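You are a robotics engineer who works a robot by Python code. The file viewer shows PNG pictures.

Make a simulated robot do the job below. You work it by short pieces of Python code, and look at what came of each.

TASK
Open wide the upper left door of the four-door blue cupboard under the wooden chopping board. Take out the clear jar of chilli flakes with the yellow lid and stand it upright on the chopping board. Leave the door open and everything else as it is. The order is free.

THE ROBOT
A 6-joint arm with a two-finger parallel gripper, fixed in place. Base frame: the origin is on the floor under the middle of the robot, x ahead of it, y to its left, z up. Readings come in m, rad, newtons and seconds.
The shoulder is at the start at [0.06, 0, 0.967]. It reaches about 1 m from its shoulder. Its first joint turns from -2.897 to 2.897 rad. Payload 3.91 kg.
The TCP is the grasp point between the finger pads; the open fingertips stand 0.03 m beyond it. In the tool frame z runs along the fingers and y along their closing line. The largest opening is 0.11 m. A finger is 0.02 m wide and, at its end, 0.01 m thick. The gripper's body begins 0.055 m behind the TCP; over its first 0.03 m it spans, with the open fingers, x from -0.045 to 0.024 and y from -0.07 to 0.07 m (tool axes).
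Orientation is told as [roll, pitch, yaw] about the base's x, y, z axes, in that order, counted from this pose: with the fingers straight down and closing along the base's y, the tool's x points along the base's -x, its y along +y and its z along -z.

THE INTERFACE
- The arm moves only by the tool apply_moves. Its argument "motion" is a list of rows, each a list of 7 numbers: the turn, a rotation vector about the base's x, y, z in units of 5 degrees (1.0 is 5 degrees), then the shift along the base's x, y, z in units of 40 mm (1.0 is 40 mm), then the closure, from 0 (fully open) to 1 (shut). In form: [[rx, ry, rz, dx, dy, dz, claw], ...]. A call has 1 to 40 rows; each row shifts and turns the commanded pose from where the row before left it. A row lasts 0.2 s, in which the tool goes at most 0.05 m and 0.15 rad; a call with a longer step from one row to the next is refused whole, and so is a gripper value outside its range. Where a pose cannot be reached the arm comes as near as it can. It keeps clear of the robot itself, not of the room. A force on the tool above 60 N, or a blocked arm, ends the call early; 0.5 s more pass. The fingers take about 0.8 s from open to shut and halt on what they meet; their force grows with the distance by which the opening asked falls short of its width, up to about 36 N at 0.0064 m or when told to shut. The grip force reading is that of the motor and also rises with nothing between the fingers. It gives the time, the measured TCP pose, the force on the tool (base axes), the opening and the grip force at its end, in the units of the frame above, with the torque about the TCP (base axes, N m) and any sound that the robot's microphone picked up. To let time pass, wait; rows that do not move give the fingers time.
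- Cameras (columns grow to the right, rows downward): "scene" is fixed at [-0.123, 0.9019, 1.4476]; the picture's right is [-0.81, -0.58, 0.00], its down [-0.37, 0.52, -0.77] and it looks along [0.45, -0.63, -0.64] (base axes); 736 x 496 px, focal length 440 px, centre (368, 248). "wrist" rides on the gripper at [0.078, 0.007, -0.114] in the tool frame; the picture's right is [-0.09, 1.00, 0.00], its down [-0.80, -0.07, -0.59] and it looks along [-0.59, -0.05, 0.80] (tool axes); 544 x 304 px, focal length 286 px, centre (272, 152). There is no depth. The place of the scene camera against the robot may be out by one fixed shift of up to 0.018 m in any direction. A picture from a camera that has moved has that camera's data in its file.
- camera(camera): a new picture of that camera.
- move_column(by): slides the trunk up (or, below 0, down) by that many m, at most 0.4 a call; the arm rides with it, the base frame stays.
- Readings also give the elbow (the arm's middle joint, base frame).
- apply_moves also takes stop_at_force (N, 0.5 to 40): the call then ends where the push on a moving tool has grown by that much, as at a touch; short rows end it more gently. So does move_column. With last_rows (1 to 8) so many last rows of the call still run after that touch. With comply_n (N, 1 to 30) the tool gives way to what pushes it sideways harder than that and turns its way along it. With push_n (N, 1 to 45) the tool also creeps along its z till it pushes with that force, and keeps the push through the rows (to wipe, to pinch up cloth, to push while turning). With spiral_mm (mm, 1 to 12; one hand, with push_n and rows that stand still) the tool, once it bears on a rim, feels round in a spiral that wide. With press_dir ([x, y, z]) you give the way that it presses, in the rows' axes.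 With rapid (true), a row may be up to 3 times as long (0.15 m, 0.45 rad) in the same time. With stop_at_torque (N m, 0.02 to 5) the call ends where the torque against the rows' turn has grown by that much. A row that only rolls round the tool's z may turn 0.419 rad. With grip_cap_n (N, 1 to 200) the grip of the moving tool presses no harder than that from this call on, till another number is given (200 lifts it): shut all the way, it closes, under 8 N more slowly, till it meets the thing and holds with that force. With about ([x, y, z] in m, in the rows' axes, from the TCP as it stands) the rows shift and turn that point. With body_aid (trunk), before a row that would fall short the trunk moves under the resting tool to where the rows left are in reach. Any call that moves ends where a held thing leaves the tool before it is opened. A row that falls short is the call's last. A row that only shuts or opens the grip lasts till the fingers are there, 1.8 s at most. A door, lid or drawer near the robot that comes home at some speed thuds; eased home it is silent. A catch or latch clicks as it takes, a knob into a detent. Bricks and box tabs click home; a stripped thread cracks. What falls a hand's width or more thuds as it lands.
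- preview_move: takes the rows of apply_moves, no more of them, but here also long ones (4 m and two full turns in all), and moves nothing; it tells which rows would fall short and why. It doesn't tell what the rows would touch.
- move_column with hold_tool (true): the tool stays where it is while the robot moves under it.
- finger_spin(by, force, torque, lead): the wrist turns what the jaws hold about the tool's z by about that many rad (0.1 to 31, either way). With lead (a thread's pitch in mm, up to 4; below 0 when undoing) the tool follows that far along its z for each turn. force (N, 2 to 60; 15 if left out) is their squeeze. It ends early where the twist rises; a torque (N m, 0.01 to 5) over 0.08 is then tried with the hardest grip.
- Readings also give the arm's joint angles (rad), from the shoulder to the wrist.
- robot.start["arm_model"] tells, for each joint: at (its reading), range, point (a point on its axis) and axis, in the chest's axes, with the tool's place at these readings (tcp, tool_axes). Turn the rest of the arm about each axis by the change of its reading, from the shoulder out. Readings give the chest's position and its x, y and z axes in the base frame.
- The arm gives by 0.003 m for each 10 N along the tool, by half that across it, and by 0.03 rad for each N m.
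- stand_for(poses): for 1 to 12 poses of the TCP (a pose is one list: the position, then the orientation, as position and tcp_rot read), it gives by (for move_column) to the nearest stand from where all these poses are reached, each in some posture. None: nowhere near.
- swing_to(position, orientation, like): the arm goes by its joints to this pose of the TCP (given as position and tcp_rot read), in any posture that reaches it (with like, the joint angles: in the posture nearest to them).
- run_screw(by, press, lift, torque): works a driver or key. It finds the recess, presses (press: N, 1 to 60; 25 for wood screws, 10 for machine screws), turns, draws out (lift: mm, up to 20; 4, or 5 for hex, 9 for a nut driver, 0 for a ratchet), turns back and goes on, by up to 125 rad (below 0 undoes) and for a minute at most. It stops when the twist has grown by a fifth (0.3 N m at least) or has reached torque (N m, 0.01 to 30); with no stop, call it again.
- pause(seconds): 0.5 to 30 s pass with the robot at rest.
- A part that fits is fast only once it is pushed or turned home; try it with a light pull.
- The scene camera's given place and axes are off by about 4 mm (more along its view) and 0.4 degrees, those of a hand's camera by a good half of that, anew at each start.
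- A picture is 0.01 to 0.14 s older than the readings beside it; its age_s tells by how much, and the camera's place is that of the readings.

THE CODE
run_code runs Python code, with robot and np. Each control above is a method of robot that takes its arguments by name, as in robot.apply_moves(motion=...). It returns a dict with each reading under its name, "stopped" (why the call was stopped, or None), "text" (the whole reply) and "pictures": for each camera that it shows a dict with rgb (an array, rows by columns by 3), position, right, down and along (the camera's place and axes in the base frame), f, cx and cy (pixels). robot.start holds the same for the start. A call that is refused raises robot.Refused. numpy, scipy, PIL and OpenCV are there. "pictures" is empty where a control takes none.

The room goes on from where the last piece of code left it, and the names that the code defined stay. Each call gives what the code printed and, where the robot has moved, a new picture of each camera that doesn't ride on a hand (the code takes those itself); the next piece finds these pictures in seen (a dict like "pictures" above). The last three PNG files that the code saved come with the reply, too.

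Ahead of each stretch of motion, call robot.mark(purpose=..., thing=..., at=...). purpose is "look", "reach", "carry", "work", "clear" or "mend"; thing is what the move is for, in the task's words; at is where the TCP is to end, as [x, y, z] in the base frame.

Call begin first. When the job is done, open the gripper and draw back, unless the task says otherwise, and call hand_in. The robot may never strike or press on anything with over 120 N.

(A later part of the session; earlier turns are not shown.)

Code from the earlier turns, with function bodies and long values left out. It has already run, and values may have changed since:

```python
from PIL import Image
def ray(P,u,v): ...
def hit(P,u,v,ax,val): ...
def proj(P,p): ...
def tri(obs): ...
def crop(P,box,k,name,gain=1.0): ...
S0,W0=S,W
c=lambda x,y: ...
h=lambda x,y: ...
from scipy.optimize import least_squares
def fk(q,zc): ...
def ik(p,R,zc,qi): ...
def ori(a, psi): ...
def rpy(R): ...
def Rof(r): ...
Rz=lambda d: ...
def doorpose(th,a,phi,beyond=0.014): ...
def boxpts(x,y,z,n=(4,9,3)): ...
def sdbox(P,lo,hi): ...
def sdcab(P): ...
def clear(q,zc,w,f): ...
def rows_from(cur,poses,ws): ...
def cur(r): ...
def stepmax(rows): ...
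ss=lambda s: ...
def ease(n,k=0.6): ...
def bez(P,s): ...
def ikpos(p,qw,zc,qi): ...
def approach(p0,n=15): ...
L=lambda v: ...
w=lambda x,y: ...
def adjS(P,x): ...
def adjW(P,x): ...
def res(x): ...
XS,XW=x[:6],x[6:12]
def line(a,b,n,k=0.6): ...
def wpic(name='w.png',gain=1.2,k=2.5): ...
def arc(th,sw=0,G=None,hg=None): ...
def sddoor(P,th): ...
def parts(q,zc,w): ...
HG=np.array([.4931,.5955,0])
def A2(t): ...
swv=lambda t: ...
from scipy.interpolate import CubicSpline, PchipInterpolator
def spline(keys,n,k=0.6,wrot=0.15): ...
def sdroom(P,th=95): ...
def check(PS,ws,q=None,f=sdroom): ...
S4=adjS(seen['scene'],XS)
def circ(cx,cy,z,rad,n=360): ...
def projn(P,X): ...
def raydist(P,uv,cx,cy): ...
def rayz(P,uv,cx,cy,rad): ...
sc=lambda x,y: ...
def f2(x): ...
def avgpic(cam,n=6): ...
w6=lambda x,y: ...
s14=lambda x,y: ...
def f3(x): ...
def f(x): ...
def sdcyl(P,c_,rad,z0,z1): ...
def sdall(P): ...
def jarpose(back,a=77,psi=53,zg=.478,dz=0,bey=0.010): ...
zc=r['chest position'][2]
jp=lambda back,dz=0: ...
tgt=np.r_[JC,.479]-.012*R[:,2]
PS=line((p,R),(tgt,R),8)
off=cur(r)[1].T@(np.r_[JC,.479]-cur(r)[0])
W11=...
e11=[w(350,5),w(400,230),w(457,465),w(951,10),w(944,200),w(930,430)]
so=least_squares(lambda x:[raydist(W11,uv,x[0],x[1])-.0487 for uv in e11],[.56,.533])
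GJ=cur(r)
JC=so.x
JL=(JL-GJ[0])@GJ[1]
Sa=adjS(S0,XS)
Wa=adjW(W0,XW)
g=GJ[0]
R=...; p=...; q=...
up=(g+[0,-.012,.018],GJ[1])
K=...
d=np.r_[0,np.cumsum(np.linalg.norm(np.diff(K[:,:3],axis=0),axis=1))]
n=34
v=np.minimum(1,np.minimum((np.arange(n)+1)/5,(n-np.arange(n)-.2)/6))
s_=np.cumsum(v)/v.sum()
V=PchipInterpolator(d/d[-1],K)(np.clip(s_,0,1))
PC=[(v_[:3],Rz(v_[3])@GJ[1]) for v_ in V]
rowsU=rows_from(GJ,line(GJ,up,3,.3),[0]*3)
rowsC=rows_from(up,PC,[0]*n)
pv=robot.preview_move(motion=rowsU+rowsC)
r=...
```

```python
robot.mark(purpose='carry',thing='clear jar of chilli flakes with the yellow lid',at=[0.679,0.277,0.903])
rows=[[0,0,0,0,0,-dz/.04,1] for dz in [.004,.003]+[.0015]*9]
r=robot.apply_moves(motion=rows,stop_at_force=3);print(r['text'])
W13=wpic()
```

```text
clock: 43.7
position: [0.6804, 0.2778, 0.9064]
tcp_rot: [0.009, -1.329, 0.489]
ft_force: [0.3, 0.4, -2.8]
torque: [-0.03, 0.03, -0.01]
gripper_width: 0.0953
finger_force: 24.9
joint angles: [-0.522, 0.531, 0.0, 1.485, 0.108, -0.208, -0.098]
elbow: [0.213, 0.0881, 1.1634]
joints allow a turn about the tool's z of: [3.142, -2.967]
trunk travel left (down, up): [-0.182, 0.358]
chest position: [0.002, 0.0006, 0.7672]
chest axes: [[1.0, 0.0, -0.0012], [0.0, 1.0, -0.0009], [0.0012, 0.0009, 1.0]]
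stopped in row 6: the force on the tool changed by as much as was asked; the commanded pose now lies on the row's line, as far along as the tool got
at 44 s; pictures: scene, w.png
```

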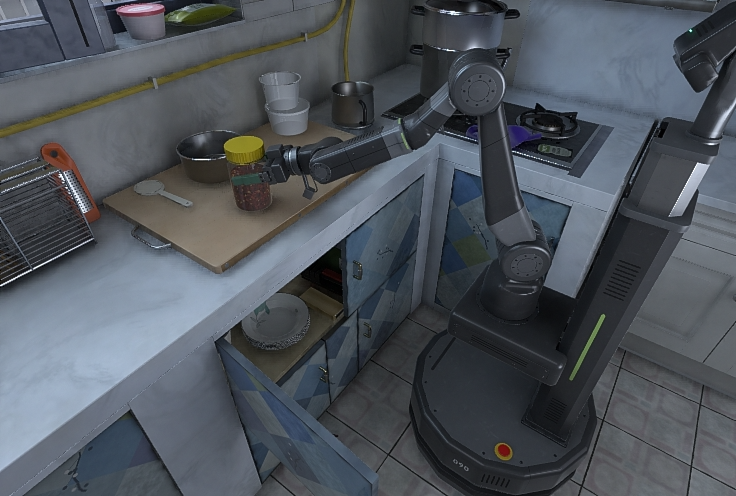

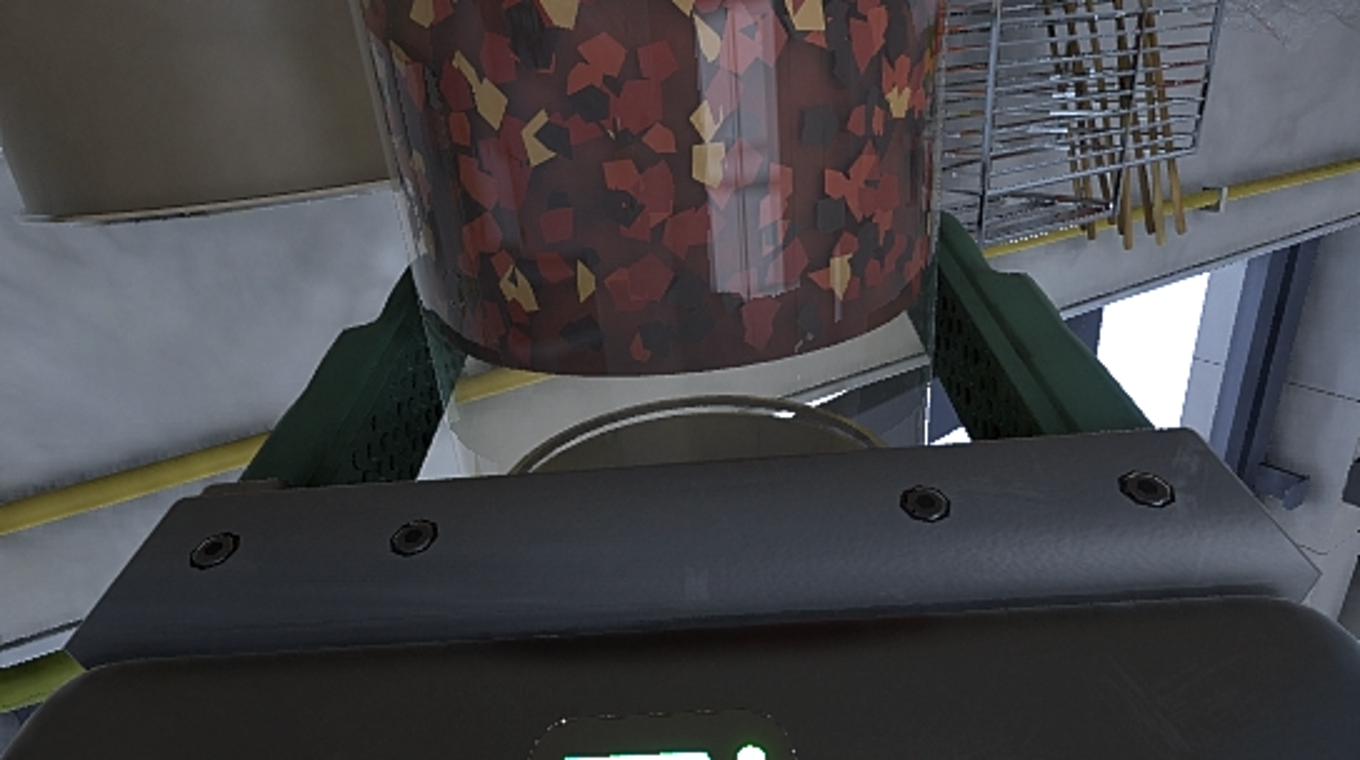

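```python
r=robot.apply_moves(motion=[[0,0,0,0,0,-.0008/.04,1],[0,0,0,0,0,0,1],[0,0,0,0,0,0,1]]);print(r['text'])
if r['ft_force'][2]>-1.8:
    p,R=cur(r);hd=R[:,2]*[1,1,0];hd/=np.linalg.norm(hd);JP=p+.01*R[:,2]
    end=p-.15*hd+[0,0,.04]
    PS=[(p,R)]+line((p,R),(end,R),9,.9)
    rows=rows_from((p,R),PS,[.11]*10)
    pv=robot.preview_move(motion=rows);print(pv['text'])
    if 'every row' in pv['text']:
        robot.mark(purpose='clear',thing='clear jar of chilli flakes with the yellow lid',at=L(end))
        r=robot.apply_moves(motion=rows);print(r['text'])
W14=wpic()
```

```text
clock: 44.4
position: [0.68, 0.2776, 0.9063]
tcp_rot: [0.009, -1.332, 0.489]
ft_force: [0.2, 0.2, -0.8]
mean force: [0.77, 0.4, -0.85]
torque: [0.0, -0.01, 0.05]
gripper_width: 0.0953
finger_force: 24.3
joint angles: [-0.522, 0.531, 0.0, 1.487, 0.105, -0.211, -0.096]
elbow: [0.2129, 0.0872, 1.1641]
joints allow a turn about the tool's z of: [3.142, -2.967]
trunk travel left (down, up): [-0.182, 0.358]
chest position: [0.0019, 0.0005, 0.7673]
chest axes: [[1.0, 0.0, -0.0011], [0.0, 1.0, -0.0008], [0.0011, 0.0008, 1.0]]
every row is in reach
clock: 48.0
position: [0.5496, 0.2053, 0.9462]
tcp_rot: [0.007, -1.332, 0.491]
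ft_force: [0.2, 0.4, -0.2]
torque: [0.0, 0.01, -0.02]
gripper_width: 0.1099
finger_force: 0.0
joint angles: [-0.529, 0.171, 0.0, 1.831, 0.154, -0.194, -0.141]
elbow: [0.0826, 0.0132, 1.1967]
joints allow a turn about the tool's z of: [3.142, -2.793]
trunk travel left (down, up): [-0.182, 0.358]
chest position: [0.0014, -0.0002, 0.7666]
chest axes: [[1.0, 0.0, -0.0003], [0.0, 1.0, -0.0004], [0.0003, 0.0004, 1.0]]
at 48 s; pictures: scene, w.png
```

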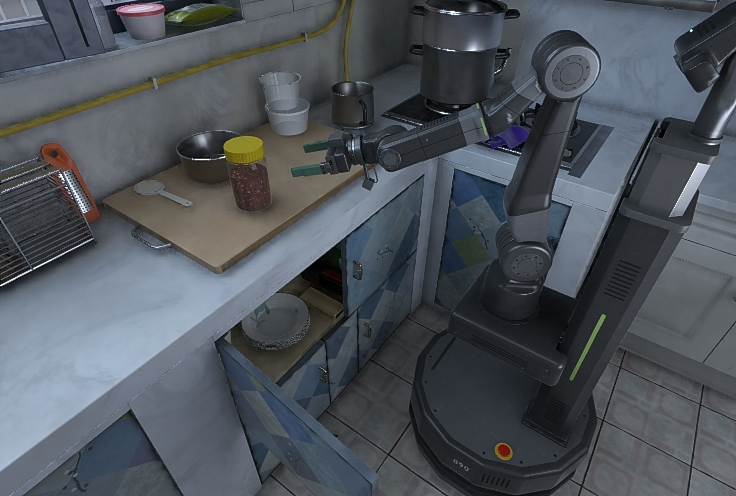

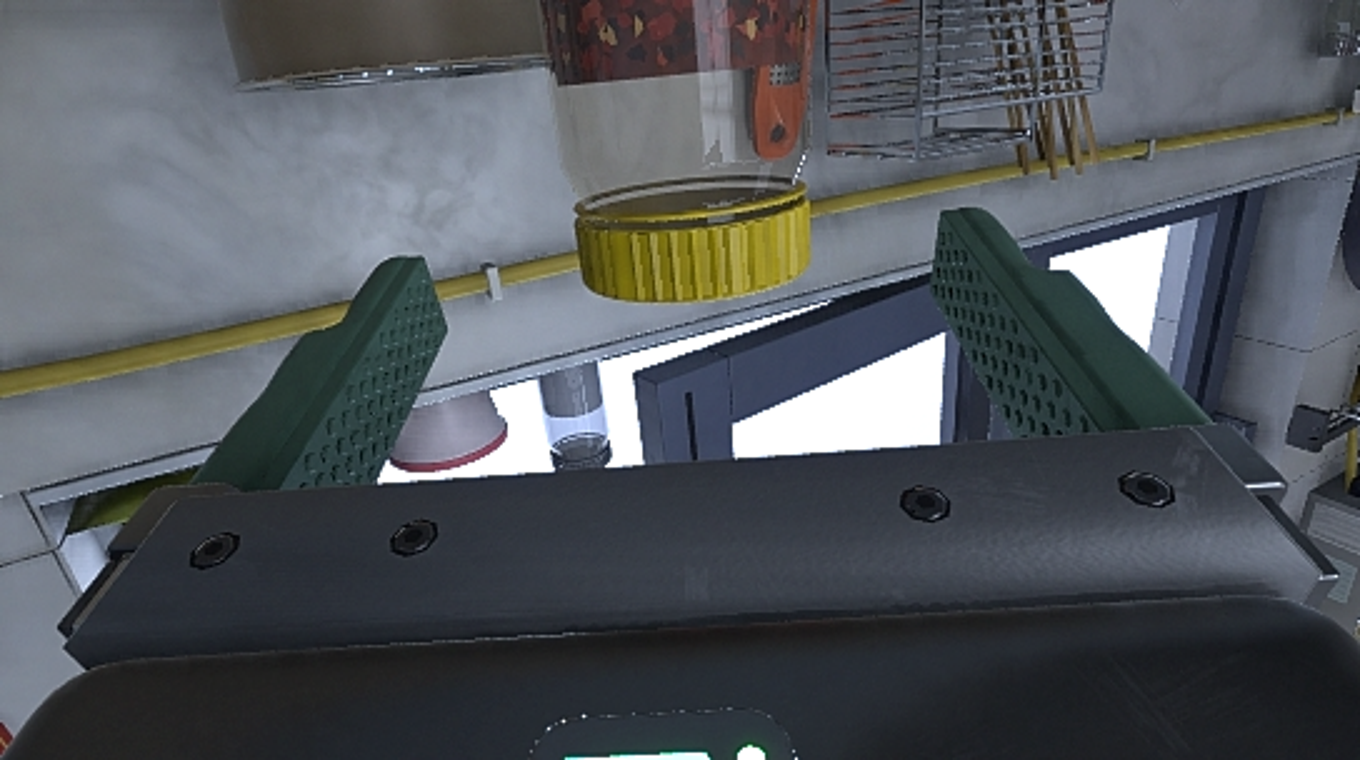

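```python
SF=avgpic('scene',3)
t=hit(SF,372,483,2,.70)-HG;print('door angle',np.degrees(np.arctan2(-t[0],-t[1])))
a=np.hstack([np.clip(P['rgb'][230:496,195:400]*2.2,0,255) for P in(S4,SF)]).astype(np.uint8)
Image.fromarray(a).resize((1435,931),Image.BICUBIC).save('g.png')
a=np.vstack([np.clip(P['rgb'][40:290,0:440]*1.4,0,255) for P in(S0,SF)]).astype(np.uint8)
Image.fromarray(a).resize((1100,1250),Image.BICUBIC).save('b.png')
```

```text
door angle 95.37084740384559
at 48 s; pictures: g.png, b.png
```

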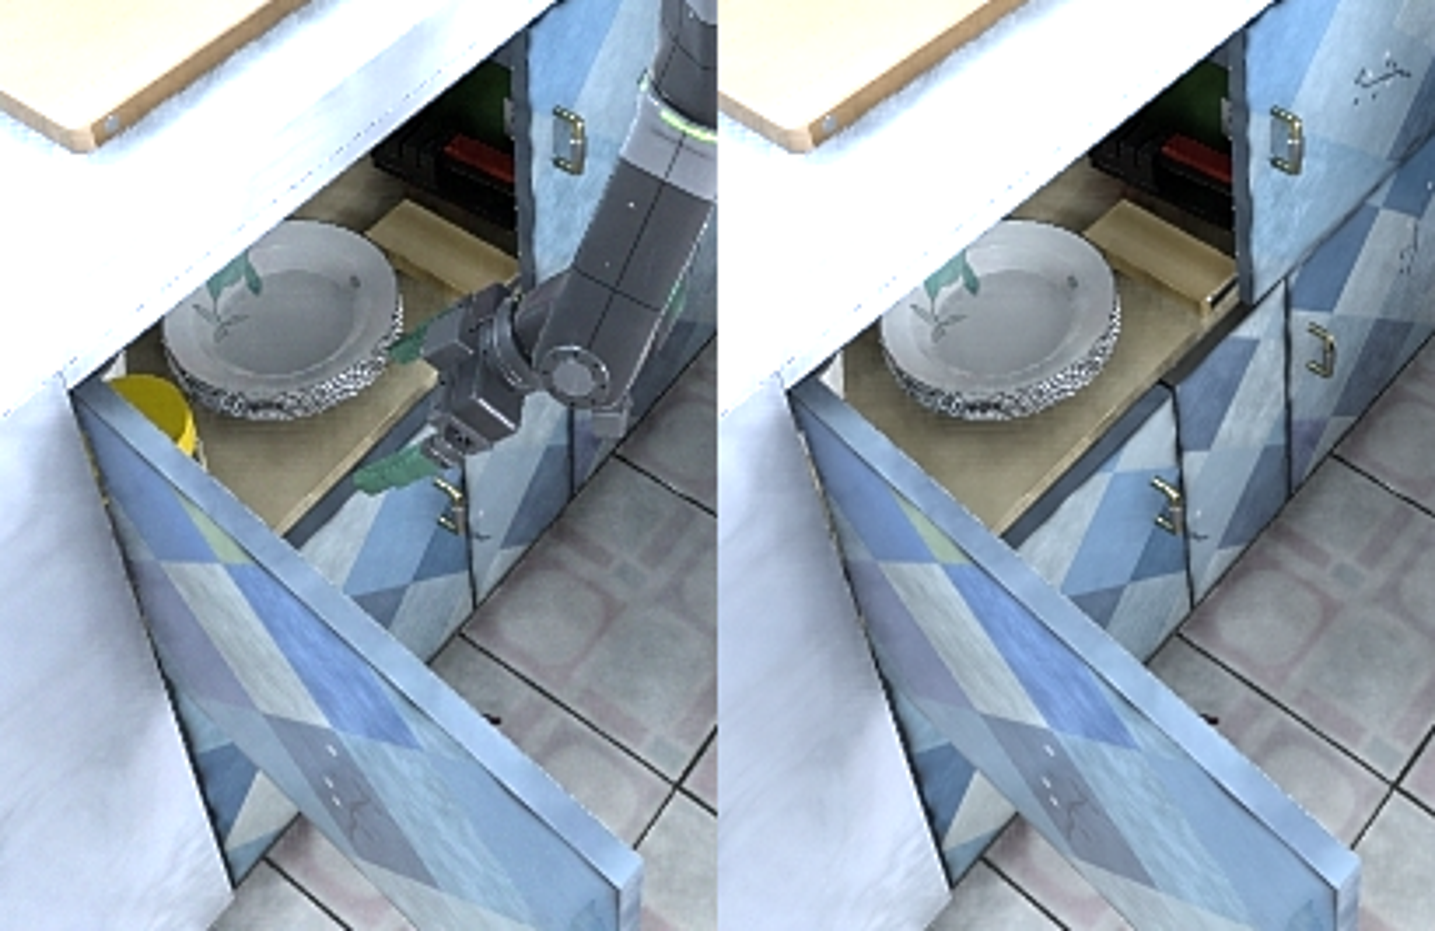

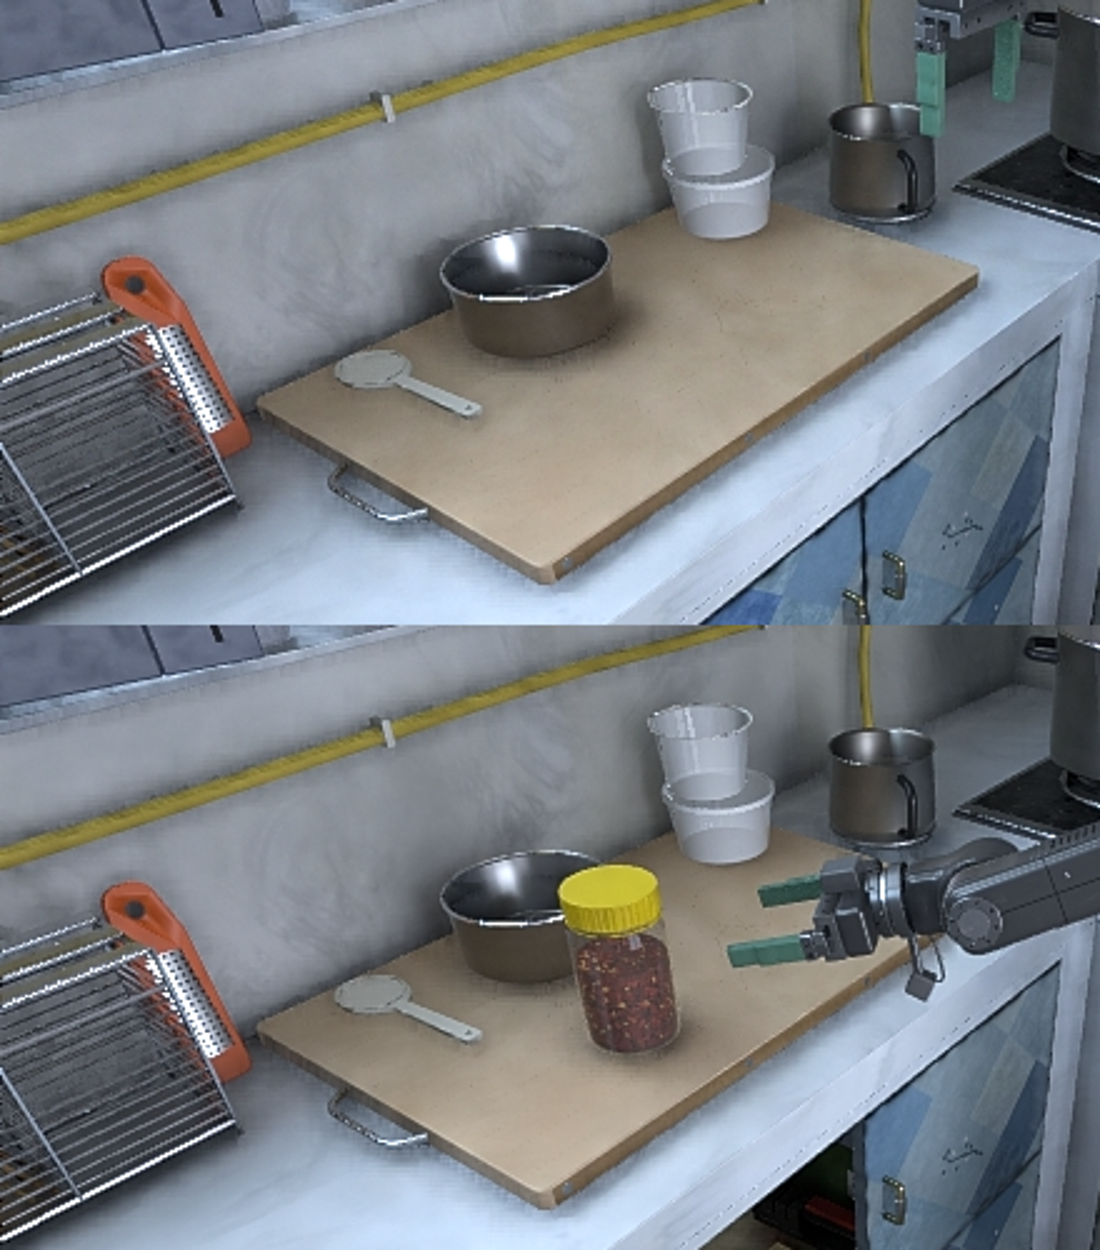

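Request:
hand_in()

```text
Handed in.
```

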